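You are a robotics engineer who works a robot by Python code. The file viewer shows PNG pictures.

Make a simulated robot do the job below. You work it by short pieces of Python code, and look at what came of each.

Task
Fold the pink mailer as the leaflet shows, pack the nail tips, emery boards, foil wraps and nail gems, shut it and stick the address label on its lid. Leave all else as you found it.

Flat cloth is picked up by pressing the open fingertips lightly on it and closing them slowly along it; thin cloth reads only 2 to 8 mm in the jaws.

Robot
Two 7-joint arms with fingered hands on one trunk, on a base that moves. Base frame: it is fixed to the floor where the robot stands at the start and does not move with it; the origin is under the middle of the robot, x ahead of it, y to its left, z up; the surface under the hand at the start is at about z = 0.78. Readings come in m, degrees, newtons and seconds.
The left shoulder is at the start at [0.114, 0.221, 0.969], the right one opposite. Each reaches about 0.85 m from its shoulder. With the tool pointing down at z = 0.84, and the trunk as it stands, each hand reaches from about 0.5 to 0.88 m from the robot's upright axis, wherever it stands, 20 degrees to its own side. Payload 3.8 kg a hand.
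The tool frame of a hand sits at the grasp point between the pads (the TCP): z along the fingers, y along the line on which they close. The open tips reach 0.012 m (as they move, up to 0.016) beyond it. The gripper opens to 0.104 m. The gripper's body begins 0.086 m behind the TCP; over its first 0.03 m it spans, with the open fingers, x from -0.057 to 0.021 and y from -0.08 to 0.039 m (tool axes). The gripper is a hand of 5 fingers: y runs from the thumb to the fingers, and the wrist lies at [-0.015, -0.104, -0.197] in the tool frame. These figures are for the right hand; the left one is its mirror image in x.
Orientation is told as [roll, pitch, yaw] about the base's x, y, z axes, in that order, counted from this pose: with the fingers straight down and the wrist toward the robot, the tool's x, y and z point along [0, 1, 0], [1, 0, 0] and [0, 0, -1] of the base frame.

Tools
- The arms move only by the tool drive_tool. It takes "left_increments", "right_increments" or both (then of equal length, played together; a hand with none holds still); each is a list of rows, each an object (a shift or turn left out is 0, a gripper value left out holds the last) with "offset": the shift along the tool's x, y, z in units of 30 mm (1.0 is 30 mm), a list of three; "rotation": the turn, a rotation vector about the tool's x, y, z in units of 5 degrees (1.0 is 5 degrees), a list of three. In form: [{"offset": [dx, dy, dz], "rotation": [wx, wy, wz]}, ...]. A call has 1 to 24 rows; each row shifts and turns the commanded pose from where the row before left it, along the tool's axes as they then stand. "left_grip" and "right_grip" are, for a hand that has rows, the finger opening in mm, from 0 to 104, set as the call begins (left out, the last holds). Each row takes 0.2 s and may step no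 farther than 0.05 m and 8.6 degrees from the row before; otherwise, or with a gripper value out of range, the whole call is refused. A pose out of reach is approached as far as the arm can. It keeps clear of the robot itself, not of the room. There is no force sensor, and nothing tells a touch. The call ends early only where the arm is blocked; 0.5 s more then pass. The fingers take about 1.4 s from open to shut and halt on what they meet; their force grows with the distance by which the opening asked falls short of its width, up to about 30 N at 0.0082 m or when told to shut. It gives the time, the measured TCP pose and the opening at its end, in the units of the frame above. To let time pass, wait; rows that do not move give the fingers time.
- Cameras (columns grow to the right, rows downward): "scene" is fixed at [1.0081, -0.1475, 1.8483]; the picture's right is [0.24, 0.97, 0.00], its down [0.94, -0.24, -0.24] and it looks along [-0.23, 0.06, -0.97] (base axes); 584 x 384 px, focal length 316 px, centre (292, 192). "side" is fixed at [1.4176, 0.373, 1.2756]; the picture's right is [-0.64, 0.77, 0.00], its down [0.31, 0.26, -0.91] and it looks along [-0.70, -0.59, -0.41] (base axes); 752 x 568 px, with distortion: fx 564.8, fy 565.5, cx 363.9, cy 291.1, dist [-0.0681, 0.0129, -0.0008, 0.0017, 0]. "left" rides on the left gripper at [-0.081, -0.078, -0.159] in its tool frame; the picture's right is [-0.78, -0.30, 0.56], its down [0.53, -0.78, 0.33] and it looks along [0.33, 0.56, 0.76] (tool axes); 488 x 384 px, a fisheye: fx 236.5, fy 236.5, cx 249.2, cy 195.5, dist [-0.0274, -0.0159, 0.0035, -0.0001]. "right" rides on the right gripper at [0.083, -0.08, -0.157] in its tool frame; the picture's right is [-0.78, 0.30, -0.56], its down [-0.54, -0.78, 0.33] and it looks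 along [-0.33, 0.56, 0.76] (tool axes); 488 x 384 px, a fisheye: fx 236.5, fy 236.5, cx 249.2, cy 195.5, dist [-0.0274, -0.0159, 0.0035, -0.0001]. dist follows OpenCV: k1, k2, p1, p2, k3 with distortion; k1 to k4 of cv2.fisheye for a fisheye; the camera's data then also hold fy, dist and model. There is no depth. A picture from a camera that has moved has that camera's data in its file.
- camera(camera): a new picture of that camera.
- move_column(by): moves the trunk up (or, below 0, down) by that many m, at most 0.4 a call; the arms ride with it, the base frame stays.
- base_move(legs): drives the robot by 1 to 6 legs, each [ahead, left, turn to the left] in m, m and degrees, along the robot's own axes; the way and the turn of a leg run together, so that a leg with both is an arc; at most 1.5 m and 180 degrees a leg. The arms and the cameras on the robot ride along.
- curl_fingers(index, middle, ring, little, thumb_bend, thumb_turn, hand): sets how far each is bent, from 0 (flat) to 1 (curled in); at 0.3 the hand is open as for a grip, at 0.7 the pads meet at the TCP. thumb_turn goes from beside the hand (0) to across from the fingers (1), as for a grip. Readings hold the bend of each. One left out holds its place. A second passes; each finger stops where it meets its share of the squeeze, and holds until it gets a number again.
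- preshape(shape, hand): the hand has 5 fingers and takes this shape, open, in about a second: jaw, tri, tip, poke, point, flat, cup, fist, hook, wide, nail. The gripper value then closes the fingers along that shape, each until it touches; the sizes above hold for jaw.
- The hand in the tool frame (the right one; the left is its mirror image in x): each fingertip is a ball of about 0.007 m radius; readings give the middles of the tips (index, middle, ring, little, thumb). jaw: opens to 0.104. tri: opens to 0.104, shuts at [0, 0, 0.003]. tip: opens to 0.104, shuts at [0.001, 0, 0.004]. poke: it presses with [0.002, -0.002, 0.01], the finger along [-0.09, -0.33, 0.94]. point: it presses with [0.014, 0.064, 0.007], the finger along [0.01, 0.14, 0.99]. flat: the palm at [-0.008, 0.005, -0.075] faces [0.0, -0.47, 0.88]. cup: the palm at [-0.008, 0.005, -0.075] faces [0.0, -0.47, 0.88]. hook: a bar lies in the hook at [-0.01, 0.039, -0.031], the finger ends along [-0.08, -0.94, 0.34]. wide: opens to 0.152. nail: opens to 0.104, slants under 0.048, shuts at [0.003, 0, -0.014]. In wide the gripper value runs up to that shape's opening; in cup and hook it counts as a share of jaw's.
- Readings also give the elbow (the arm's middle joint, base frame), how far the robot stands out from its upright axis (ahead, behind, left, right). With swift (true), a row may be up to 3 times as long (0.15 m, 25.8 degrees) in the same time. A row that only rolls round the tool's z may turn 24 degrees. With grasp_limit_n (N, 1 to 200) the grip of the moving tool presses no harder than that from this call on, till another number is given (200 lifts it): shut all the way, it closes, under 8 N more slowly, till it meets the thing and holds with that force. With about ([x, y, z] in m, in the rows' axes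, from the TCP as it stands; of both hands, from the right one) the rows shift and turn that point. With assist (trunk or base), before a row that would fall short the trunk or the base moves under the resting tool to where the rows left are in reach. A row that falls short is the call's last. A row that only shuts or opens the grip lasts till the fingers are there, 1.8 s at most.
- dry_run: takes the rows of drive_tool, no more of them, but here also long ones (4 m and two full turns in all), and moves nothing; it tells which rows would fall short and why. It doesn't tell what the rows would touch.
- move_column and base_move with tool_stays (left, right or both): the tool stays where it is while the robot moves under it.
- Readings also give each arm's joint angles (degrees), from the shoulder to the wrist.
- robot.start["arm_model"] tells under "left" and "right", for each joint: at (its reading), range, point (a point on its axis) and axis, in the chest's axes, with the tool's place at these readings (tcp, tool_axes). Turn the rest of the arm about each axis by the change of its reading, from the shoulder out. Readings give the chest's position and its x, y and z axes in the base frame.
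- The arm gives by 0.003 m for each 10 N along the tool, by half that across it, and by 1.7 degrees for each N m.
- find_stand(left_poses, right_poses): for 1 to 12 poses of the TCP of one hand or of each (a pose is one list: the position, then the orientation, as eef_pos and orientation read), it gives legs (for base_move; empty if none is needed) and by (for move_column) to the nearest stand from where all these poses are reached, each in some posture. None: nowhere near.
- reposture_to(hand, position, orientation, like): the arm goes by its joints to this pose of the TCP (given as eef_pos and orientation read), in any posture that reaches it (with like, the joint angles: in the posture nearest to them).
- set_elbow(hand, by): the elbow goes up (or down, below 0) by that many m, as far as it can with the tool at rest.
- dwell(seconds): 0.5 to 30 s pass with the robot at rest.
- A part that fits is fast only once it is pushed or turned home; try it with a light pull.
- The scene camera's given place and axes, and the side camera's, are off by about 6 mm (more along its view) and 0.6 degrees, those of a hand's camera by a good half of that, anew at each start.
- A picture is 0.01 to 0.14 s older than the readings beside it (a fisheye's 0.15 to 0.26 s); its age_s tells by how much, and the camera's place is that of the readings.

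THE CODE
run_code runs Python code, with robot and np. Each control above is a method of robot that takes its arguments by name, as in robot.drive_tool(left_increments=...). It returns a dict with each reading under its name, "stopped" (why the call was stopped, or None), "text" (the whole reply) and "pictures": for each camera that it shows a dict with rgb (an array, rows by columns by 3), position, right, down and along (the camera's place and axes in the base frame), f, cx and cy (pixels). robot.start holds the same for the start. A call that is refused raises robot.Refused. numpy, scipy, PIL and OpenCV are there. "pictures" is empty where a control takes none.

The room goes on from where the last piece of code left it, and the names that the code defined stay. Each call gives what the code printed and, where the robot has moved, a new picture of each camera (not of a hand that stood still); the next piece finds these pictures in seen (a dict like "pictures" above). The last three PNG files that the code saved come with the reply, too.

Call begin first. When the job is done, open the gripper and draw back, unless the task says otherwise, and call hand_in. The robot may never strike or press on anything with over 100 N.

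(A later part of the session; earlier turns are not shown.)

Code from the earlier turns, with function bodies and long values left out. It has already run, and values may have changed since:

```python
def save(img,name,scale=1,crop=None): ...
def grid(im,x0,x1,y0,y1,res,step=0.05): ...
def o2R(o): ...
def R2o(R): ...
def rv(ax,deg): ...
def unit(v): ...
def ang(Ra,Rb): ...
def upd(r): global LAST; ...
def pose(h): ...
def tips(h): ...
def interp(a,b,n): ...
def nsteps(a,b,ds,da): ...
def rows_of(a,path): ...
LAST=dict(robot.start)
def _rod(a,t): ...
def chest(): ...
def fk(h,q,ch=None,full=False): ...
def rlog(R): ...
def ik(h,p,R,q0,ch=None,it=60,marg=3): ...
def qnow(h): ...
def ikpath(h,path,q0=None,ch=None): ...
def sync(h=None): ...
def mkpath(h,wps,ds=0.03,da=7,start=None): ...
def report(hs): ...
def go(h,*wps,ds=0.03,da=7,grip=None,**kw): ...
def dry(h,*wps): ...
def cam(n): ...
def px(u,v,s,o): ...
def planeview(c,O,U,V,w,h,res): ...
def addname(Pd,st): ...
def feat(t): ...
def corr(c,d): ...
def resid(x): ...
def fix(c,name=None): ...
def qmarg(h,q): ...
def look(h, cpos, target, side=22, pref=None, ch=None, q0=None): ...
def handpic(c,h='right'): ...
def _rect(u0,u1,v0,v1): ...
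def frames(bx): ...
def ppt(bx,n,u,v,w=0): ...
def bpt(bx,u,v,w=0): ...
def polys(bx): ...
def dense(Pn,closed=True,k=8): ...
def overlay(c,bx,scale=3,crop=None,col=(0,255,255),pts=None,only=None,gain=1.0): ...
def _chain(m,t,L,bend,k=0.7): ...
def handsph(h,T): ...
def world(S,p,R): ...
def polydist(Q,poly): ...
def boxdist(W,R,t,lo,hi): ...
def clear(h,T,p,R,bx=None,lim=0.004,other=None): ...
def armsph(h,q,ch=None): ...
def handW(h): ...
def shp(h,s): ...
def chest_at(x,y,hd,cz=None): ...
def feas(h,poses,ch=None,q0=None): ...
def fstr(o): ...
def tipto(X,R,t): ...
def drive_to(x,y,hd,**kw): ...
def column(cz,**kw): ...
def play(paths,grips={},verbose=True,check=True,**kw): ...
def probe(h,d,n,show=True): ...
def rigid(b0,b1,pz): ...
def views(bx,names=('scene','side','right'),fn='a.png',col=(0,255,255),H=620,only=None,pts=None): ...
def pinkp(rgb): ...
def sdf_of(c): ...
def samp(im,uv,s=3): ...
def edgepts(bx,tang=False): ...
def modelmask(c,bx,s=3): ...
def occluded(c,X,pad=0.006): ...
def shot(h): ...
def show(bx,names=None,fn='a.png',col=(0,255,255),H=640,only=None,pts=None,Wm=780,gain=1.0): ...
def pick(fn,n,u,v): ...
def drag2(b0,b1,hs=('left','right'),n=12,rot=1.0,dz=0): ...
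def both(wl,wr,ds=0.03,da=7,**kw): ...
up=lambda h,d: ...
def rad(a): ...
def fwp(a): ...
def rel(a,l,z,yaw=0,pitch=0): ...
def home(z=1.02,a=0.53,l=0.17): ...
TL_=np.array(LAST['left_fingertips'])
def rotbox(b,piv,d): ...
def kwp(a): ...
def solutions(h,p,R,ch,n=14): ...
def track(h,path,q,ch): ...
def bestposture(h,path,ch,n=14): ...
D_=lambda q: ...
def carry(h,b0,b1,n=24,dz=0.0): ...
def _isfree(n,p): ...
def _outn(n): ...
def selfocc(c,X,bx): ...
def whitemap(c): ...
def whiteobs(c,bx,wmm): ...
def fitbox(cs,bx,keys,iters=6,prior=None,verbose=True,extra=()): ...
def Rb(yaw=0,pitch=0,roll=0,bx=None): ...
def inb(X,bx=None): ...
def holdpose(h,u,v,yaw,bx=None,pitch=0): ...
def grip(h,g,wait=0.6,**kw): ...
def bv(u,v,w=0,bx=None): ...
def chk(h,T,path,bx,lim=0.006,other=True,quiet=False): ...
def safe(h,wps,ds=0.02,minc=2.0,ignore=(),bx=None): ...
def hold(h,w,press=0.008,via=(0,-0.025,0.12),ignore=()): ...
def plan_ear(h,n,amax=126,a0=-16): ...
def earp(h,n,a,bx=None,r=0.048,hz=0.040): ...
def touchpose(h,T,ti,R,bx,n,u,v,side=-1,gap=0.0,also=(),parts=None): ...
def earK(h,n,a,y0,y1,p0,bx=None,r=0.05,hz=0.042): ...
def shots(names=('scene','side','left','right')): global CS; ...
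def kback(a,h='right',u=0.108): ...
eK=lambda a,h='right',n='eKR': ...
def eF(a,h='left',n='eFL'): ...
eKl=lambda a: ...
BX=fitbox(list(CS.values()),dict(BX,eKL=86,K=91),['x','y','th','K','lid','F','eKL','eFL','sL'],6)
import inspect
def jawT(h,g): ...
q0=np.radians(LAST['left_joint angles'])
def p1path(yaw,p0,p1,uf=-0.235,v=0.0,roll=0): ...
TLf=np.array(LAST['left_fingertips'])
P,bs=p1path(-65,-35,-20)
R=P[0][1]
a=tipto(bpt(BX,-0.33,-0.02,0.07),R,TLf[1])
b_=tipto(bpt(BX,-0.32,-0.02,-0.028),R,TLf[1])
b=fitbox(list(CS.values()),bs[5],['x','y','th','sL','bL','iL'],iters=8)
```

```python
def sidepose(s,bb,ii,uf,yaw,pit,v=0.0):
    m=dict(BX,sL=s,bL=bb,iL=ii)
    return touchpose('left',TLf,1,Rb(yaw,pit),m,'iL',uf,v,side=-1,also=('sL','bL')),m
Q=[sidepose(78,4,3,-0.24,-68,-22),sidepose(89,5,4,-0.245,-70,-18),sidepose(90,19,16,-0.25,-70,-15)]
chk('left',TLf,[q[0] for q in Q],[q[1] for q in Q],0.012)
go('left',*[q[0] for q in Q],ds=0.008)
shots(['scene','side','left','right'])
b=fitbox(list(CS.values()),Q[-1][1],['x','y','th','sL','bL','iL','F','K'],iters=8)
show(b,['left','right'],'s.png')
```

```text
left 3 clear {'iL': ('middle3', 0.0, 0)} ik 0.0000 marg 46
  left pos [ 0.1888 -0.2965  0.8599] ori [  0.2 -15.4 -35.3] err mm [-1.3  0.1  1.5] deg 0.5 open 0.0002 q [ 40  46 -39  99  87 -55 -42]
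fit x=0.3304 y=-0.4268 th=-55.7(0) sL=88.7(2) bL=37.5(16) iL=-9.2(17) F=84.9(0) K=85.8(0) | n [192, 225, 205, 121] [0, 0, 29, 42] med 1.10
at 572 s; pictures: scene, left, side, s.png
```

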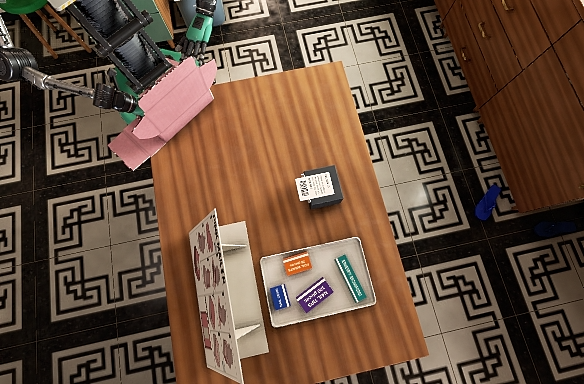

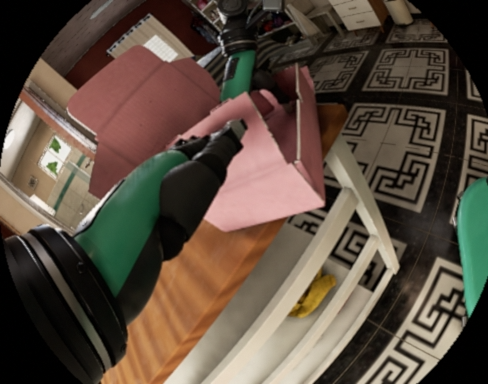

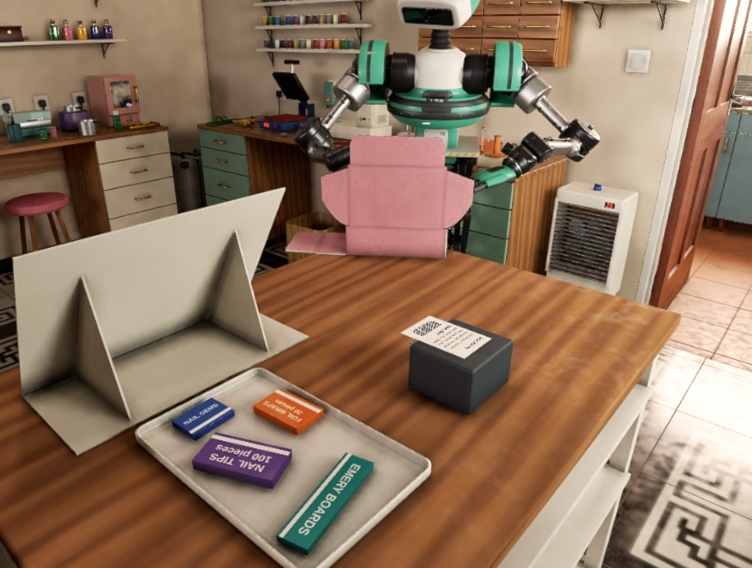

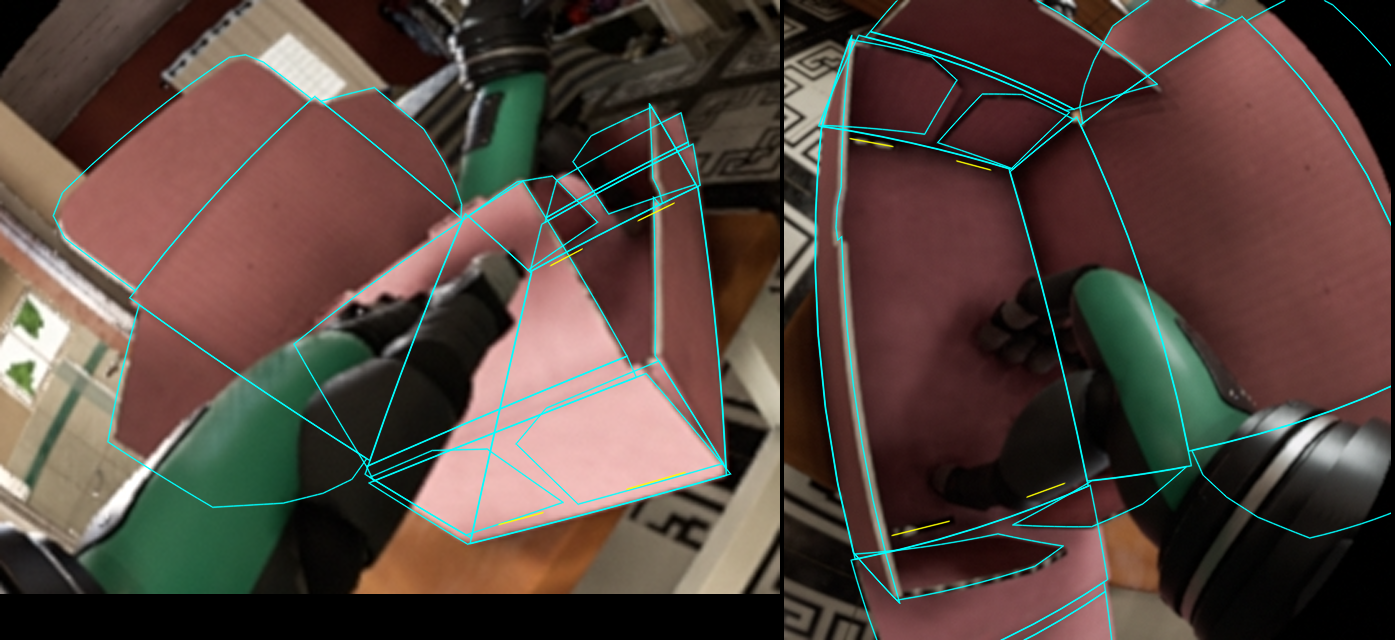

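```python
Q2=[sidepose(90,30,22,-0.252,-70,-12),sidepose(90,42,30,-0.254,-70,-8),sidepose(90,55,40,-0.254,-70,-5)]
chk('left',TLf,[q[0] for q in Q2],[q[1] for q in Q2],0.015)
go('left',*[q[0] for q in Q2],ds=0.008)
shots(['scene','side','left','right'])
b=fitbox(list(CS.values()),Q2[-1][1],['x','y','th','sL','bL','iL','F','K'],iters=8)
show(b,['left','right'],'s.png')
save(CS['left']['rgb'],'l.png',3,(180,60,400,300)) if False else None
```

```text
left 3 clear {'iL': ('middle3', -0.0, 0), 'bL': ('little3', 10.1, 2)} ik 0.0000 marg 46
  left pos [ 0.2035 -0.3226  0.8329] ori [  0.   -5.3 -35.4] err mm [-1.4 -0.5  0.4] deg 0.3 open 0.0002 q [ 46  40 -47  96  75 -61 -32]
fit x=0.3300 y=-0.4269 th=-55.7(0) sL=69.7(1) bL=67.8(17) iL=64.9(21) F=85.3(0) K=85.9(0) | n [179, 235, 177, 115] [0, 0, 27, 50] med 1.15
at 574 s; pictures: scene, left, side, s.png
```

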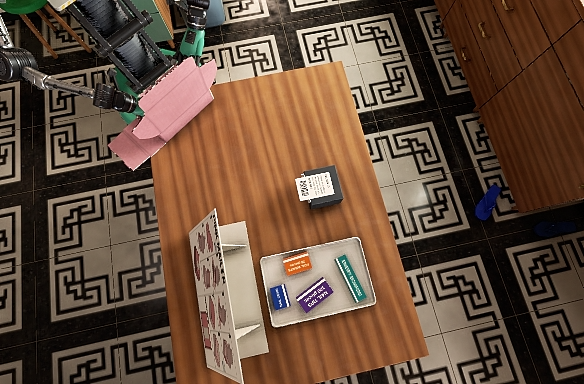

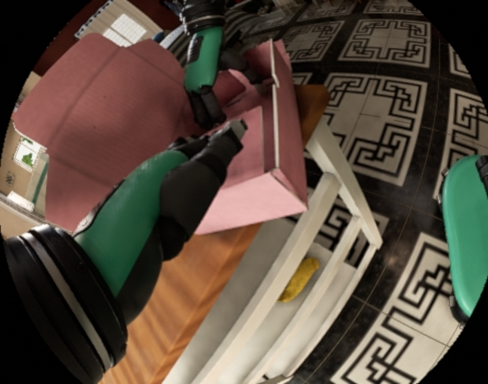

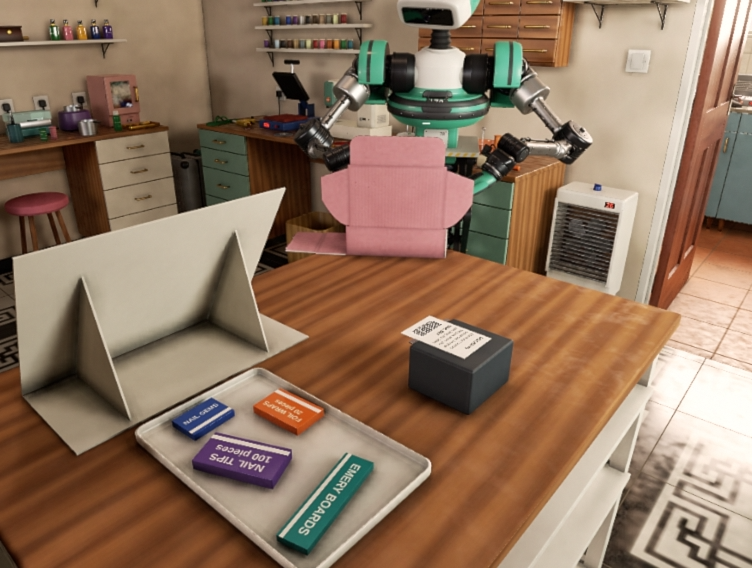

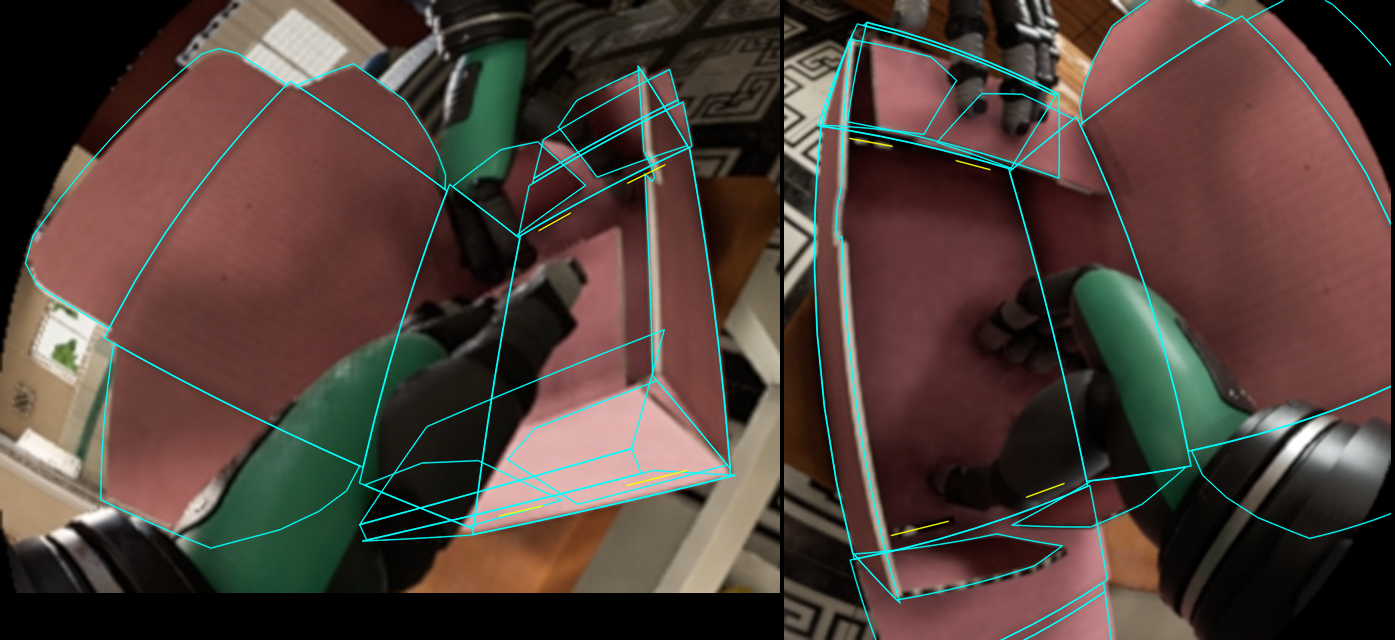

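```python
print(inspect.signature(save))
m=dict(BX,sL=90,bL=70,iL=18)
show(m,['left','right'],'s.png',only=['sL','bL','iL','F','K'])
from PIL import Image
def zoom(name,box,fn,s=5,gain=1.0):
    im=np.clip(CS[name]['rgb'].astype(float)*gain,0,255).astype(np.uint8)
    x0,y0,x1,y1=box; Image.fromarray(im[y0:y1,x0:x1]).resize(((x1-x0)*s,(y1-y0)*s),Image.BICUBIC).save(fn)
zoom('left',(190,90,340,240),'l.png',6)
zoom('right',(140,0,340,130),'r.png',6,1.3)
```

```text
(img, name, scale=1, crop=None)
at 574 s; pictures: s.png, l.png, r.png
```

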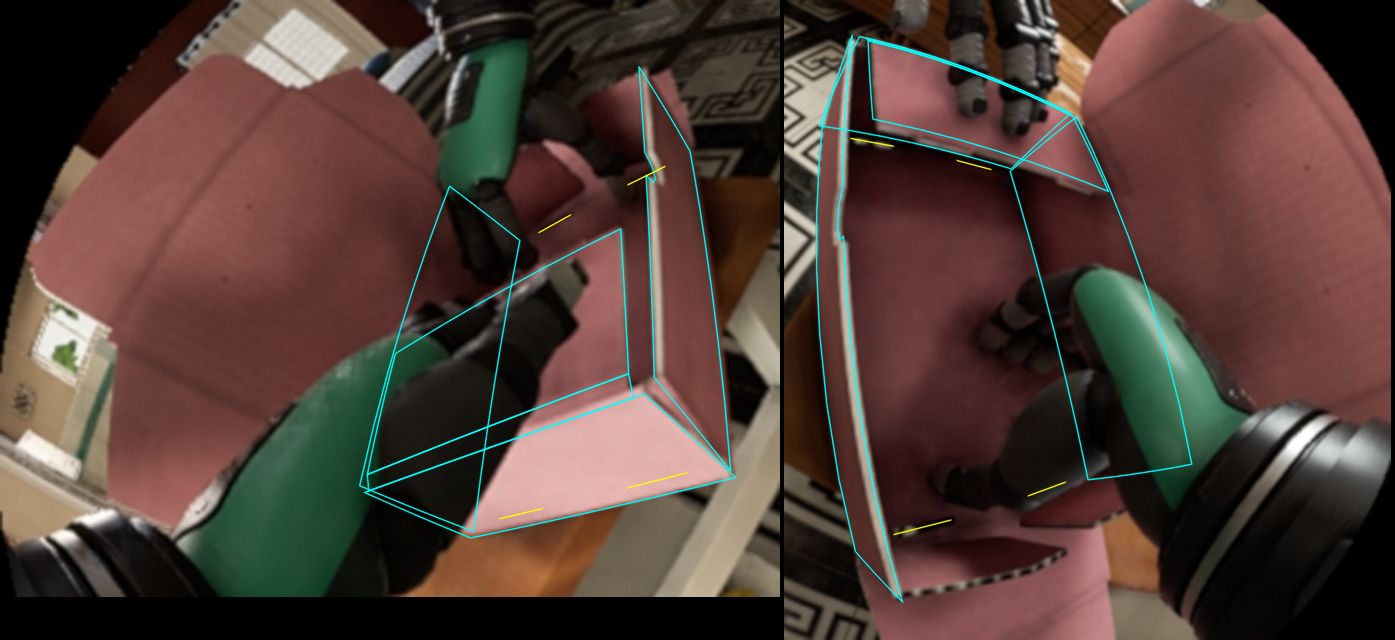

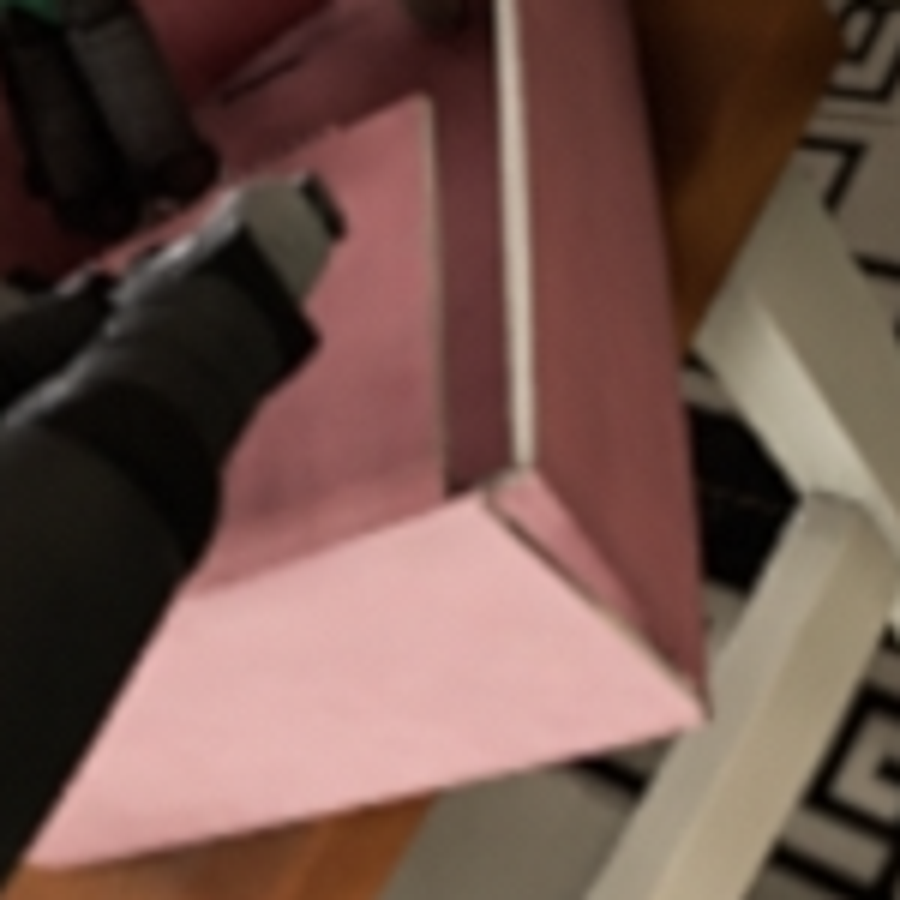

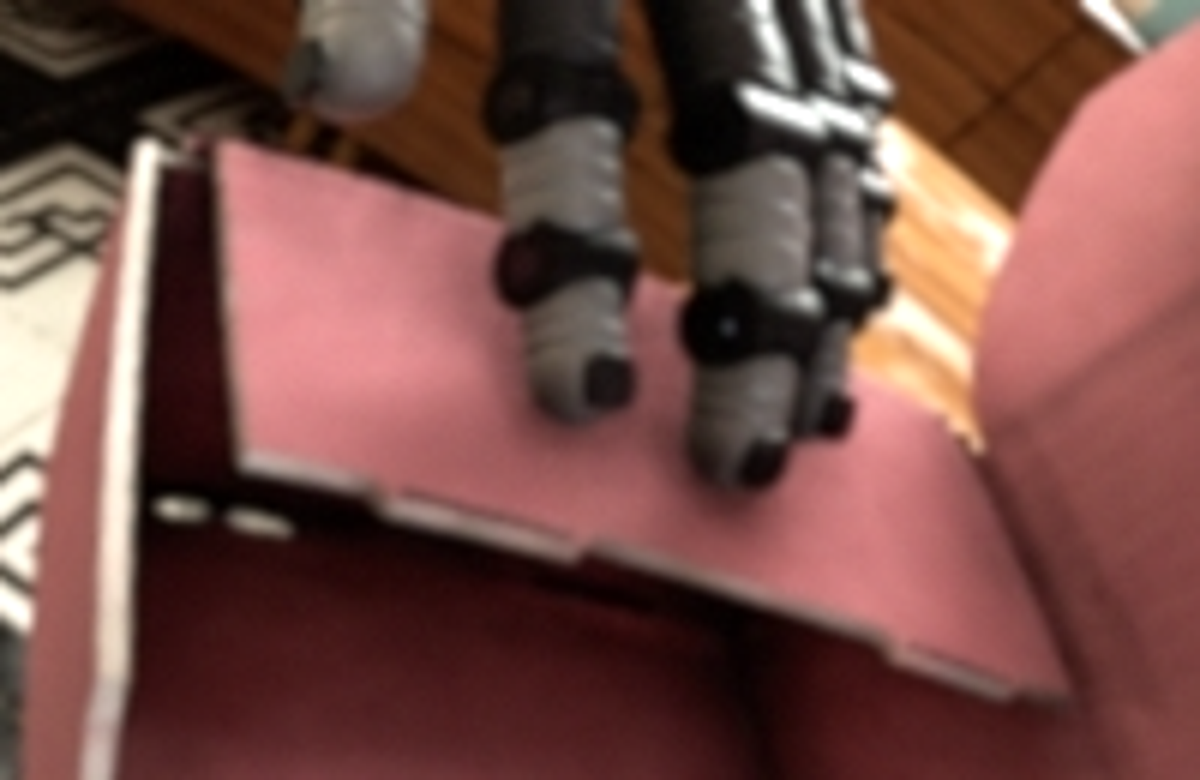

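```python
upd(robot.dwell(seconds=2))
R=Rb(-70,-18)
out=tipto(bpt(BX,-0.25,-0.01,0.14),R,TLf[1])
go('left',Q2[1][0],Q2[0][0],Q[2][0],tipto(bpt(BX,-0.15,0,0.135),R,TLf[1]),out,ds=0.015)
upd(robot.preshape(shape='jaw',hand='left')); grip('left',58,wait=1.0)
shots(['scene','side','left','right'])
b=fitbox(list(CS.values()),dict(BX,sL=55,bL=50,iL=0),['x','y','th','sL','bL','F','K'],iters=8)
show(b,['left','right'],'s.png')
```

```text
left pos [ 0.0975 -0.1797  0.8705] ori [  0.1 -18.1 -35.5] err mm [-0.7 -0.9  0.6] deg 0.2 open 0.0002 q [ 28  61 -24  94 112 -61 -65]
left opening 0.0574 [[-0.0063, 0.0357, 0.0041], [0.0108, 0.0367, 0.0035], [0.0277, 0.0371, 0.0006], [0.042, 0.0389, -0.0123], [0.0004, -0.037, 0.0021]]
fit x=0.3308 y=-0.4273 th=-55.9(0) sL=66.1(1) bL=54.3(1) F=85.2(0) K=85.8(0) | n [200, 245, 223, 119] [0, 0, 13, 44] med 1.21
at 584 s; pictures: scene, left, side, s.png
```

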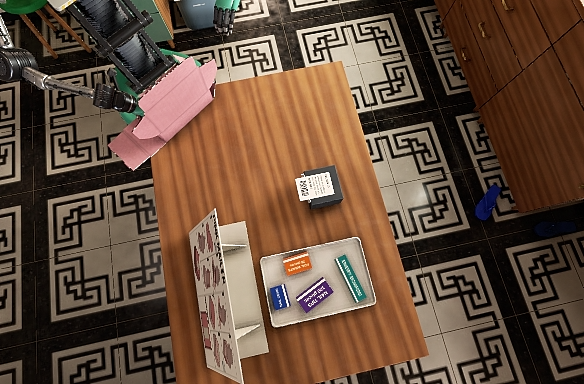

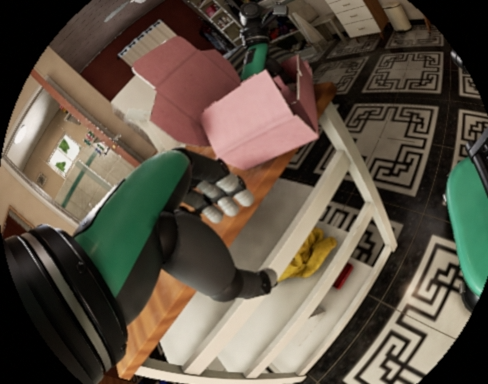

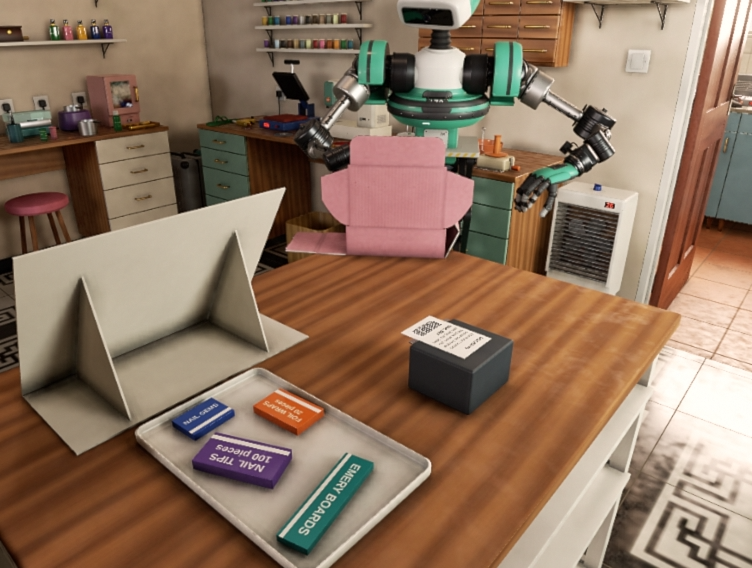

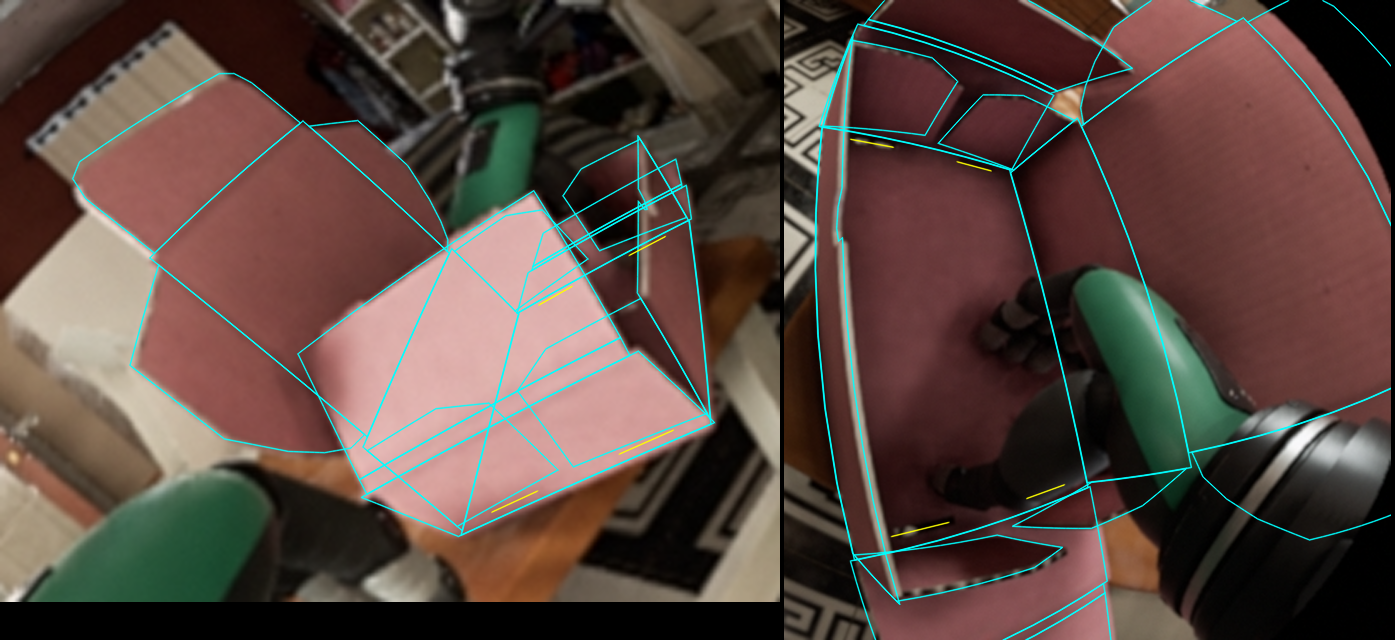

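```python
BX.update(x=0.3306,y=-0.427,th=-55.75,F=85.1,K=85.8,sL=66,bL=54,iL=0)
def side2d(s,bb,ii,d,r=0.0083):
    # returns finger centre (x inward from crease, z) for contact d from the inner crease
    a=np.radians(180-s); P=0.072*np.array([np.cos(a),np.sin(a)])
    a-=np.radians(bb); P=P+0.008*np.array([np.cos(a),np.sin(a)])
    a-=np.radians(ii); return P+d*np.array([np.cos(a),np.sin(a)])+r*np.array([-np.sin(a),np.cos(a)])
def jawpose(h,Pf,pit,g,v=-0.005,yaw=88):
    sg=-1 if h=='left' else 1
    R=Rb(sg*yaw,pit); T=jawT(h,g); t=T[:2].mean(0); t[0]=0
    return tipto(bpt(BX,sg*(0.122-Pf[0]),v,Pf[1]),R,t)
def pinchpose(h,Pf,zt,xt=-0.0075,**kw):
    d=Pf-np.array([xt,zt]); D=np.linalg.norm(d); g=(D-0.015)*1000*104/103.5
    pit=-np.degrees(np.arctan2(d[1],d[0]))+1.2
    return jawpose(h,Pf,pit,g,**kw),g,pit
TJ=np.array(LAST['left_fingertips']); print(jawT('left',58))
st=[(66,54,0),(78,57,0),(88,62,0),(91,75,0),(91,88,0)]
W=[jawpose('left',side2d(*a,0.05),p,58) for a,p in zip(st,(-35,-33,-30,-27,-25))]
pre=jawpose('left',side2d(66,54,0,0.05,0.03),-35,58)
ms=[dict(BX,sL=a[0],bL=a[1],iL=a[2]) for a in st]
for w,m in zip(W,ms):
    print(np.round([inb(w[0]+w[1]@TJ[k]) for k in (0,1,4)],3).tolist()); chk('left',TJ,[w],m,0.01)
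pth=mkpath('left',[pre],0.02); chk('left',TJ,pth,BX,0.015)
for ph in (0,10,20,40,60,75,90):
    w,g,pit=pinchpose('left',side2d(91,89,ph,0.05-0.008*ph/90),0.05-0.018*ph/90)
    print(ph,'g %.1f pit %.1f'%(g,pit),np.round(inb(w[0]),3)); chk('left',jawT('left',g),[w],dict(BX,sL=91,bL=89,iL=ph),0.008)
```

```text
[[-0.0058  0.0351  0.0036]
 [ 0.0111  0.0358  0.0042]
 [ 0.0275  0.0371 -0.0002]
 [ 0.0424  0.0358 -0.0158]
 [ 0.0001 -0.0368  0.0021]]
[[-0.129, -0.011, 0.12], [-0.129, 0.006, 0.121], [-0.19, -0.007, 0.08]]
left 1 clear {'iL': ('index3', -0.2, 0)} ik 0.0000 marg 40
[[-0.101, -0.011, 0.117], [-0.101, 0.006, 0.118], [-0.164, -0.007, 0.079]]
left 1 clear {'iL': ('index3', -0.1, 0)} ik 0.0000 marg 43
[[-0.078, -0.011, 0.108], [-0.078, 0.006, 0.109], [-0.142, -0.007, 0.073]]
left 1 clear {'sL': ('thumb3', 9.6, 0), 'bL': ('thumb3', 9.6, 0), 'iL': ('index3', 0.0, 0)} ik 0.0000 marg 45
[[-0.066, -0.011, 0.094], [-0.066, 0.006, 0.095], [-0.132, -0.007, 0.063]]
left 1 clear {'eFL': ('thumb3', 1.6, 0), 'sL': ('thumb3', 2.9, 0), 'bL': ('thumb3', 6.4, 0), 'iL': ('index3', 0.1, 0)} ik 0.0000 marg 47
[[-0.062, -0.011, 0.081], [-0.062, 0.006, 0.082], [-0.129, -0.007, 0.052]]
left 1 clear {'eFL': ('thumb3', -1.2, 0), 'sL': ('thumb3', 0.2, 0), 'iL': ('index3', 0.2, 0)} ik 0.0000 marg 46
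left 9 clear {} ik 0.0000 marg 36
0 g 58.6 pit -23.2 [-0.097 -0.006  0.07 ]
left 1 clear {'eFL': ('thumb3', -0.2, 0), 'sL': ('thumb3', 1.3, 0), 'iL': ('middle3', 0.2, 0)} ik 0.0000 marg 47
10 g 55.9 pit -18.3 [-0.097 -0.006  0.065]
left 1 clear {'eFL': ('thumb3', -0.5, 0), 'sL': ('thumb3', 1.0, 0), 'iL': ('middle3', 0.1, 0)} ik 0.0000 marg 47
20 g 52.4 pit -13.7 [-0.097 -0.006  0.059]
left 1 clear {'eFL': ('thumb3', -0.8, 0), 'sL': ('thumb3', 0.7, 0), 'iL': ('middle3', 0.1, 0)} ik 0.0000 marg 47
40 g 43.2 pit -5.2 [-0.1   -0.006  0.05 ]
left 1 clear {'eFL': ('thumb3', -1.3, 0), 'sL': ('thumb3', 0.2, 0), 'iL': ('middle3', 0.1, 0)} ik 0.0000 marg 46
60 g 31.4 pit 1.9 [-0.105 -0.006  0.042]
left 1 clear {'eFL': ('thumb3', -1.5, 0), 'sL': ('thumb3', -0.1, 0), 'iL': ('middle3', 0.0, 0)} ik 0.0000 marg 44
75 g 21.2 pit 5.5 [-0.11  -0.006  0.038]
left 1 clear {'eFL': ('thumb3', -1.5, 0), 'sL': ('thumb3', -0.2, 0), 'bL': ('thumb2', 7.5, 0), 'iL': ('middle3', 0.0, 0)} ik 0.0000 marg 42
90 g 10.2 pit 5.8 [-0.116 -0.005  0.035]
left 1 clear {'eFL': ('thumb3', -1.4, 0), 'eKL': ('middle3', 5.7, 0), 'sL': ('thumb3', -0.2, 0), 'iL': ('middle3', -0.0, 0)} ik 0.0000 marg 42
at 584 s; pictures: none, as the robot has not moved
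```

```python
play({'left':pth})
go('left',*W,ds=0.008)
shots(['scene','side','left','right'])
show(dict(BX,sL=91,bL=88,iL=0),['left','right'],'s.png',only=['sL','bL','iL','F','K'])
```

```text
left pos [ 0.2228 -0.2842  0.8948] ori [  0.  -34.9 -54.1] err mm [-1.7 -2.2 -0.1] deg 0.4 open 0.0574 q [ 47  33 -31  71 113 -74 -78]
  left pos [ 0.2694 -0.3499  0.854 ] ori [  0.3 -25.1 -54. ] err mm [-1.7  0.7  3.1] deg 0.3 open 0.0572 q [ 51  25 -42  70 100 -66 -71]
at 590 s; pictures: scene, left, side, s.png
```

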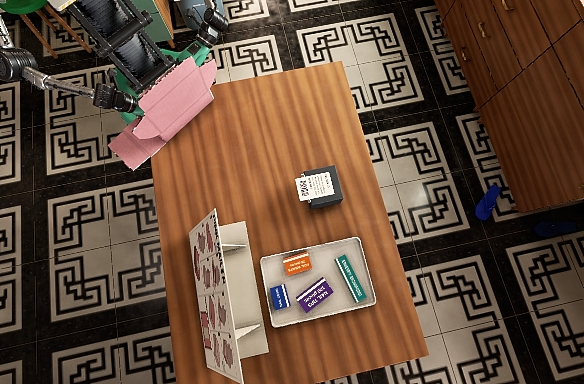

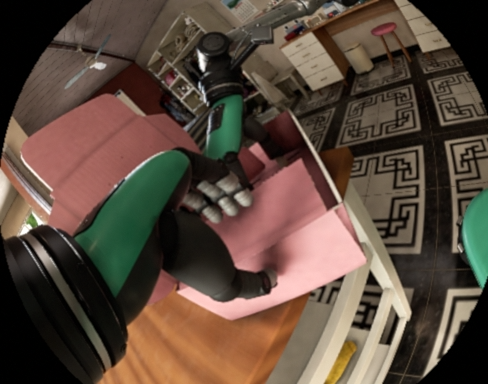

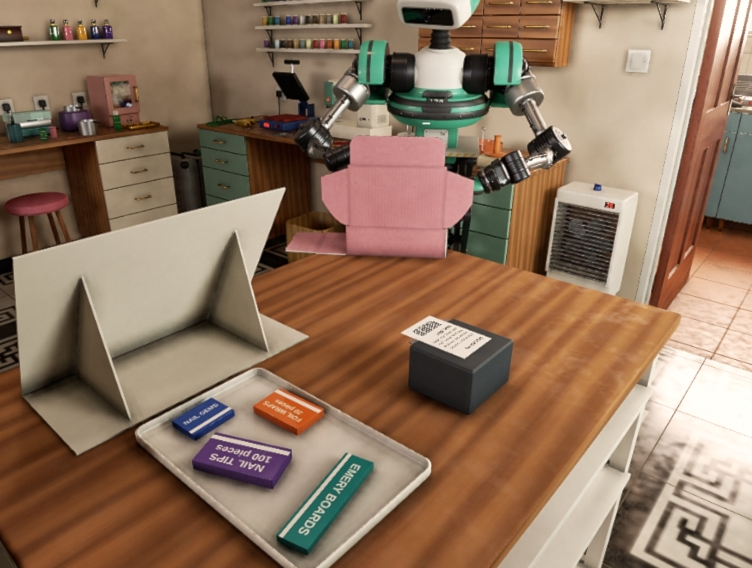

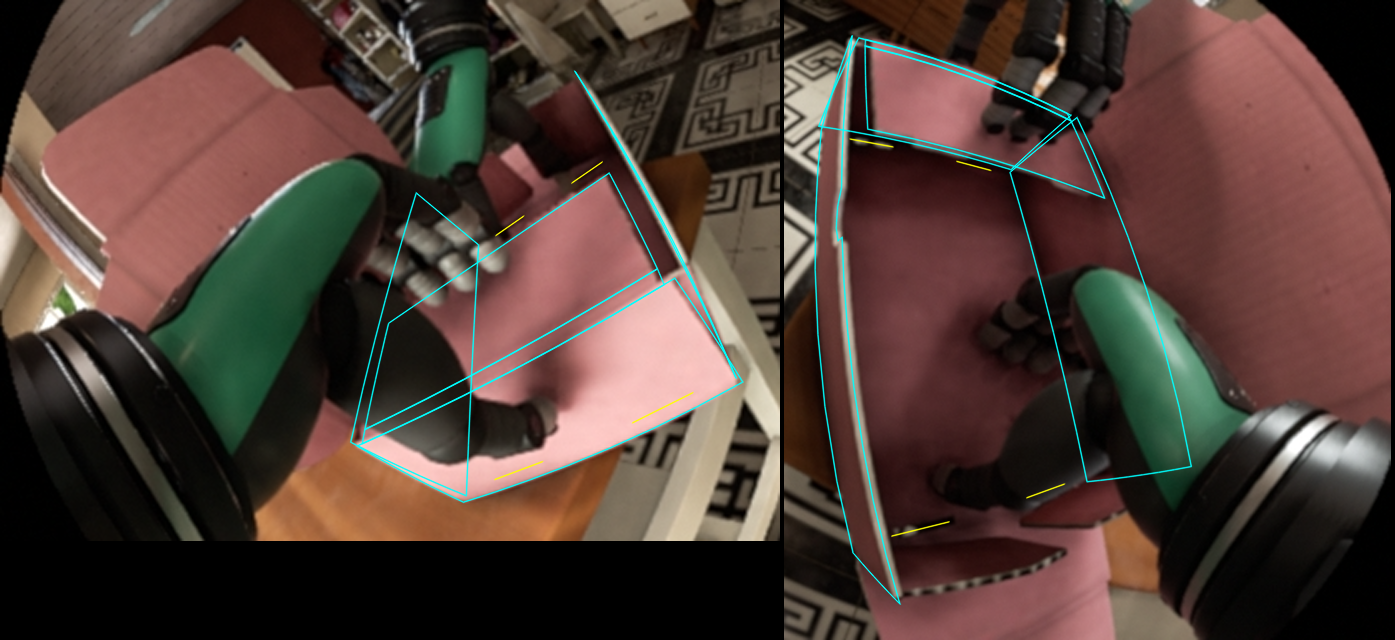

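```python
def roll_to(h,phs,xt=-0.007):
    for ph in phs:
        w,g,pit=pinchpose(h,side2d(91,89,ph,0.05-0.008*ph/90),0.05-0.018*ph/90,xt=xt)
        go(h,w,ds=0.005,grip=g)
        print(ph,'g cmd %.1f'%g,'read',LAST[h+'_opening'],np.round([inb(pose(h)[0]+pose(h)[1]@np.array(LAST[h+'_fingertips'][k])) for k in (0,1,4)],4).tolist())
roll_to('left',(15,28,40))
shots(['scene','side','left','right'])
show(dict(BX,sL=91,bL=89,iL=40),['left','right'],'s.png',only=['sL','bL','iL','F','K'])
zoom('right',(140,0,340,130),'r.png',6,1.4)
```

```text
left pos [ 0.2692 -0.3496  0.845 ] ori [  0.1 -16.3 -53.7] err mm [-1.9  0.9  2.1] deg 0.2 open 0.0504 q [ 55  25 -47  71  94 -67 -64]
15 g cmd 53.8 read 0.0504 [[-0.0665, -0.012, 0.0696], [-0.0651, 0.0051, 0.071], [-0.1267, -0.0088, 0.0532]]
  left pos [ 0.2675 -0.3494  0.8389] ori [  0.2 -10.4 -54. ] err mm [-2.9  0.1  2.5] deg 0.3 open 0.0482 q [ 58  25 -51  71  90 -67 -60]
28 g cmd 48.6 read 0.0482 [[-0.0675, -0.0136, 0.0594], [-0.0673, 0.0033, 0.06], [-0.1288, -0.01, 0.05]]
  left pos [ 0.2673 -0.3471  0.8335] ori [  0.1  -5.3 -53.9] err mm [-2.1  0.6  2.7] deg 0.2 open 0.0431 q [ 60  24 -54  71  86 -69 -56]
40 g cmd 42.7 read 0.0431 [[-0.072, -0.0132, 0.0505], [-0.0707, 0.0046, 0.0521], [-0.1286, -0.0082, 0.0472]]
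at 593 s; pictures: scene, left, side, s.png, r.png
```

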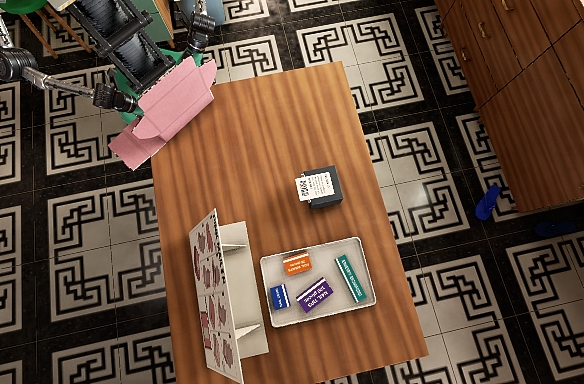

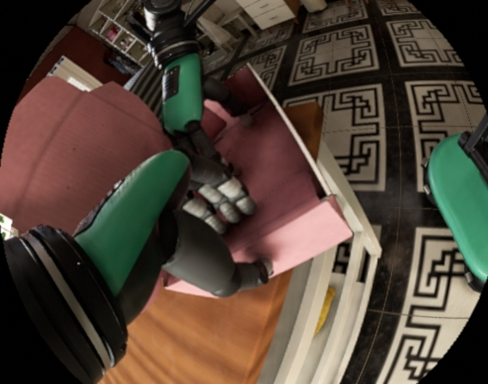

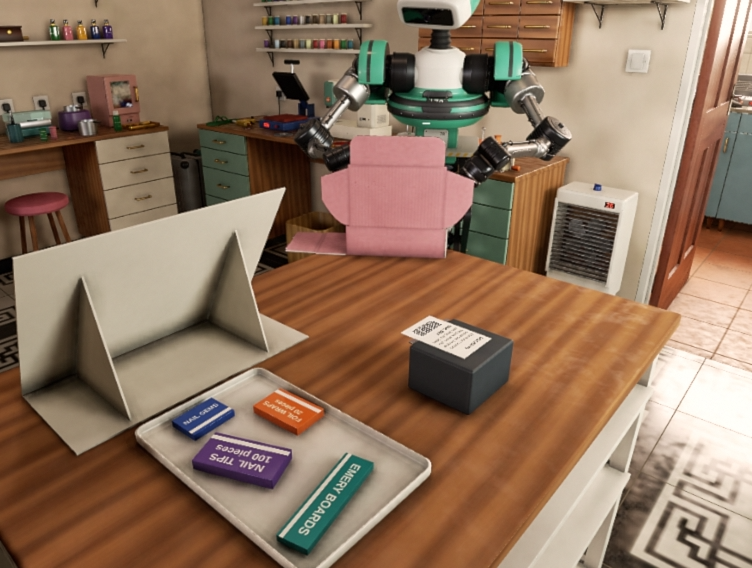

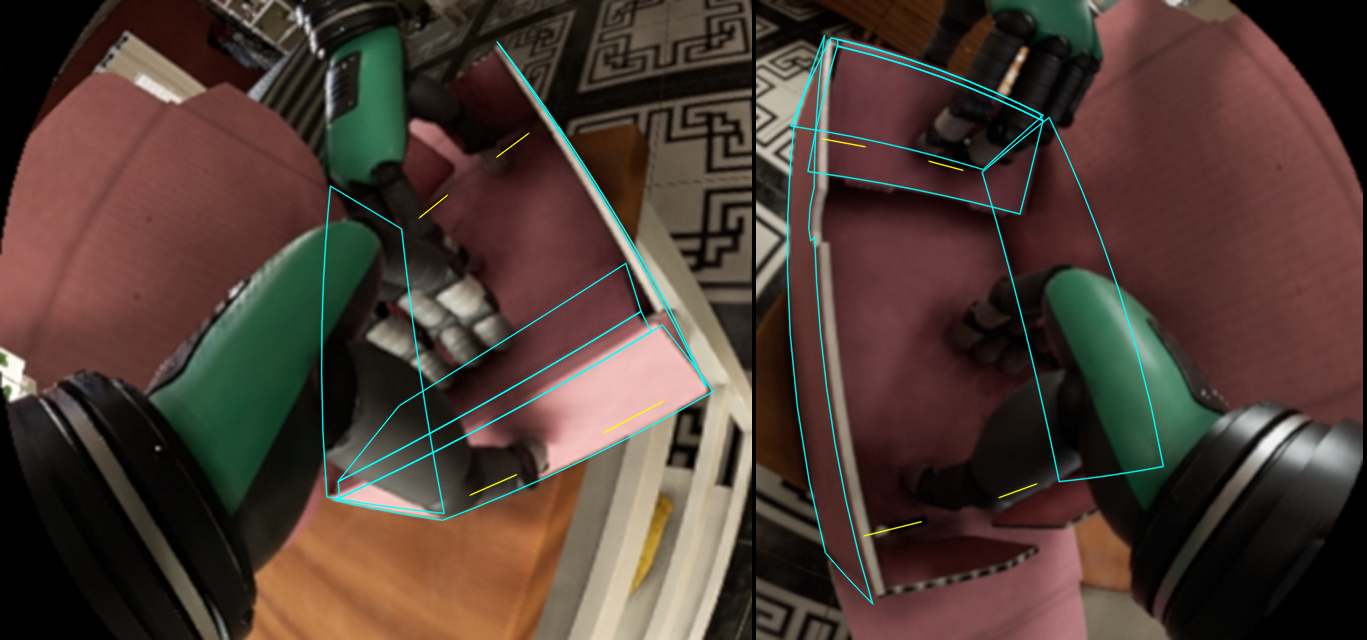

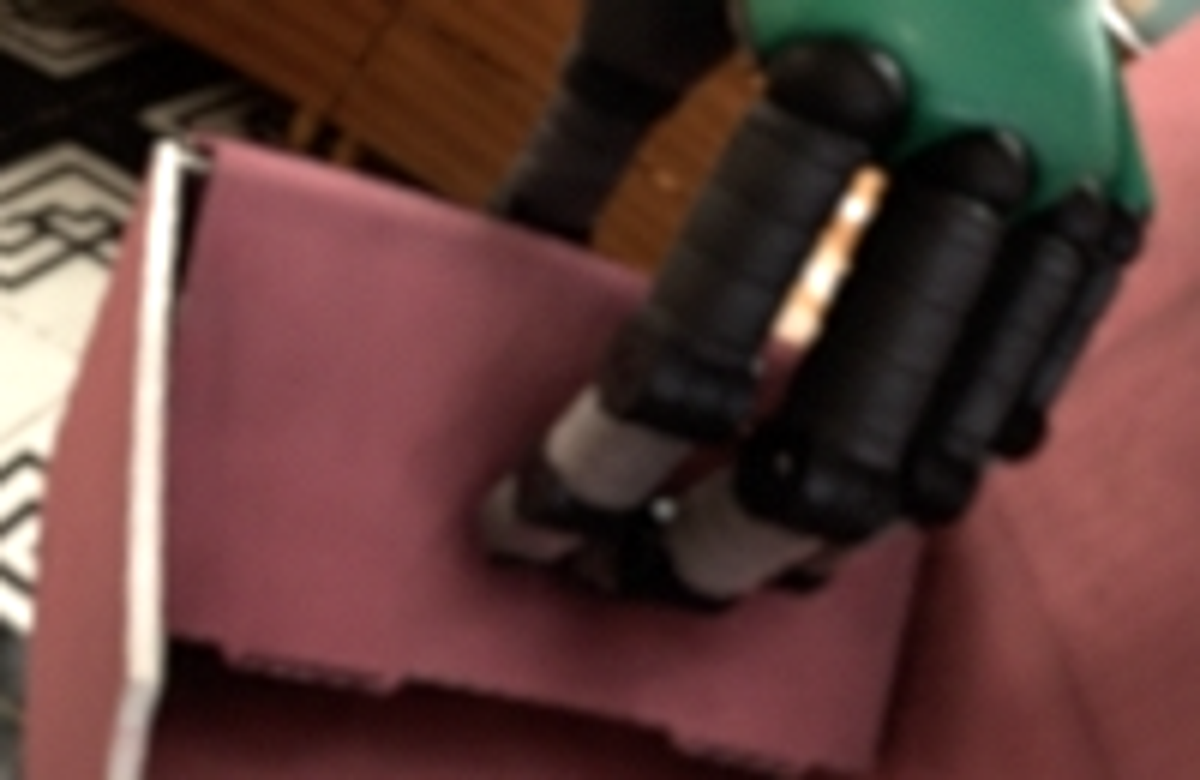

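```python
roll_to('left',(50,59,67,75))
shots(['scene','side','left','right'])
show(dict(BX,sL=91,bL=89,iL=75,F=88,K=88),['left','right'],'s.png',only=['sL','bL','iL','F','K'])
zoom('right',(140,0,340,130),'r.png',6,1.6)
```

```text
left pos [ 0.2663 -0.3445  0.8293] ori [  0.4  -1.3 -53.9] err mm [-1.8  1.2  2.6] deg 0.5 open 0.0366 q [ 62  23 -56  70  84 -70 -54]
50 g cmd 37.1 read 0.0366 [[-0.0802, -0.0114, 0.0459], [-0.0785, 0.0053, 0.0457], [-0.1284, -0.0081, 0.0444]]
  left pos [ 0.2636 -0.3416  0.8277] ori [  0.2   1.5 -53.9] err mm [-3.2  1.9  4.2] deg 0.3 open 0.0311 q [ 63  23 -57  70  82 -71 -53]
59 g cmd 31.6 read 0.0311 [[-0.0888, -0.0119, 0.0424], [-0.0869, 0.0047, 0.0433], [-0.1273, -0.0096, 0.0444]]
  left pos [ 0.2626 -0.3396  0.8228] ori [  0.1   3.9 -53.7] err mm [-2.8  1.8  1.8] deg 0.1 open 0.0283 q [ 64  22 -58  69  80 -72 -52]
67 g cmd 26.3 read 0.0283 [[-0.0932, -0.0123, 0.0382], [-0.092, 0.0048, 0.0381], [-0.1275, -0.009, 0.0412]]
  left pos [ 0.2621 -0.3391  0.8227] ori [  0.3   5.5 -53.7] err mm [-1.9 -0.   3.8] deg 0.3 open 0.0237 q [ 64  22 -59  69  79 -72 -50]
75 g cmd 20.7 read 0.0237 [[-0.0957, -0.0124, 0.0368], [-0.094, 0.005, 0.0371], [-0.1286, -0.0078, 0.0406]]
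at 597 s; pictures: scene, left, side, s.png, r.png
```

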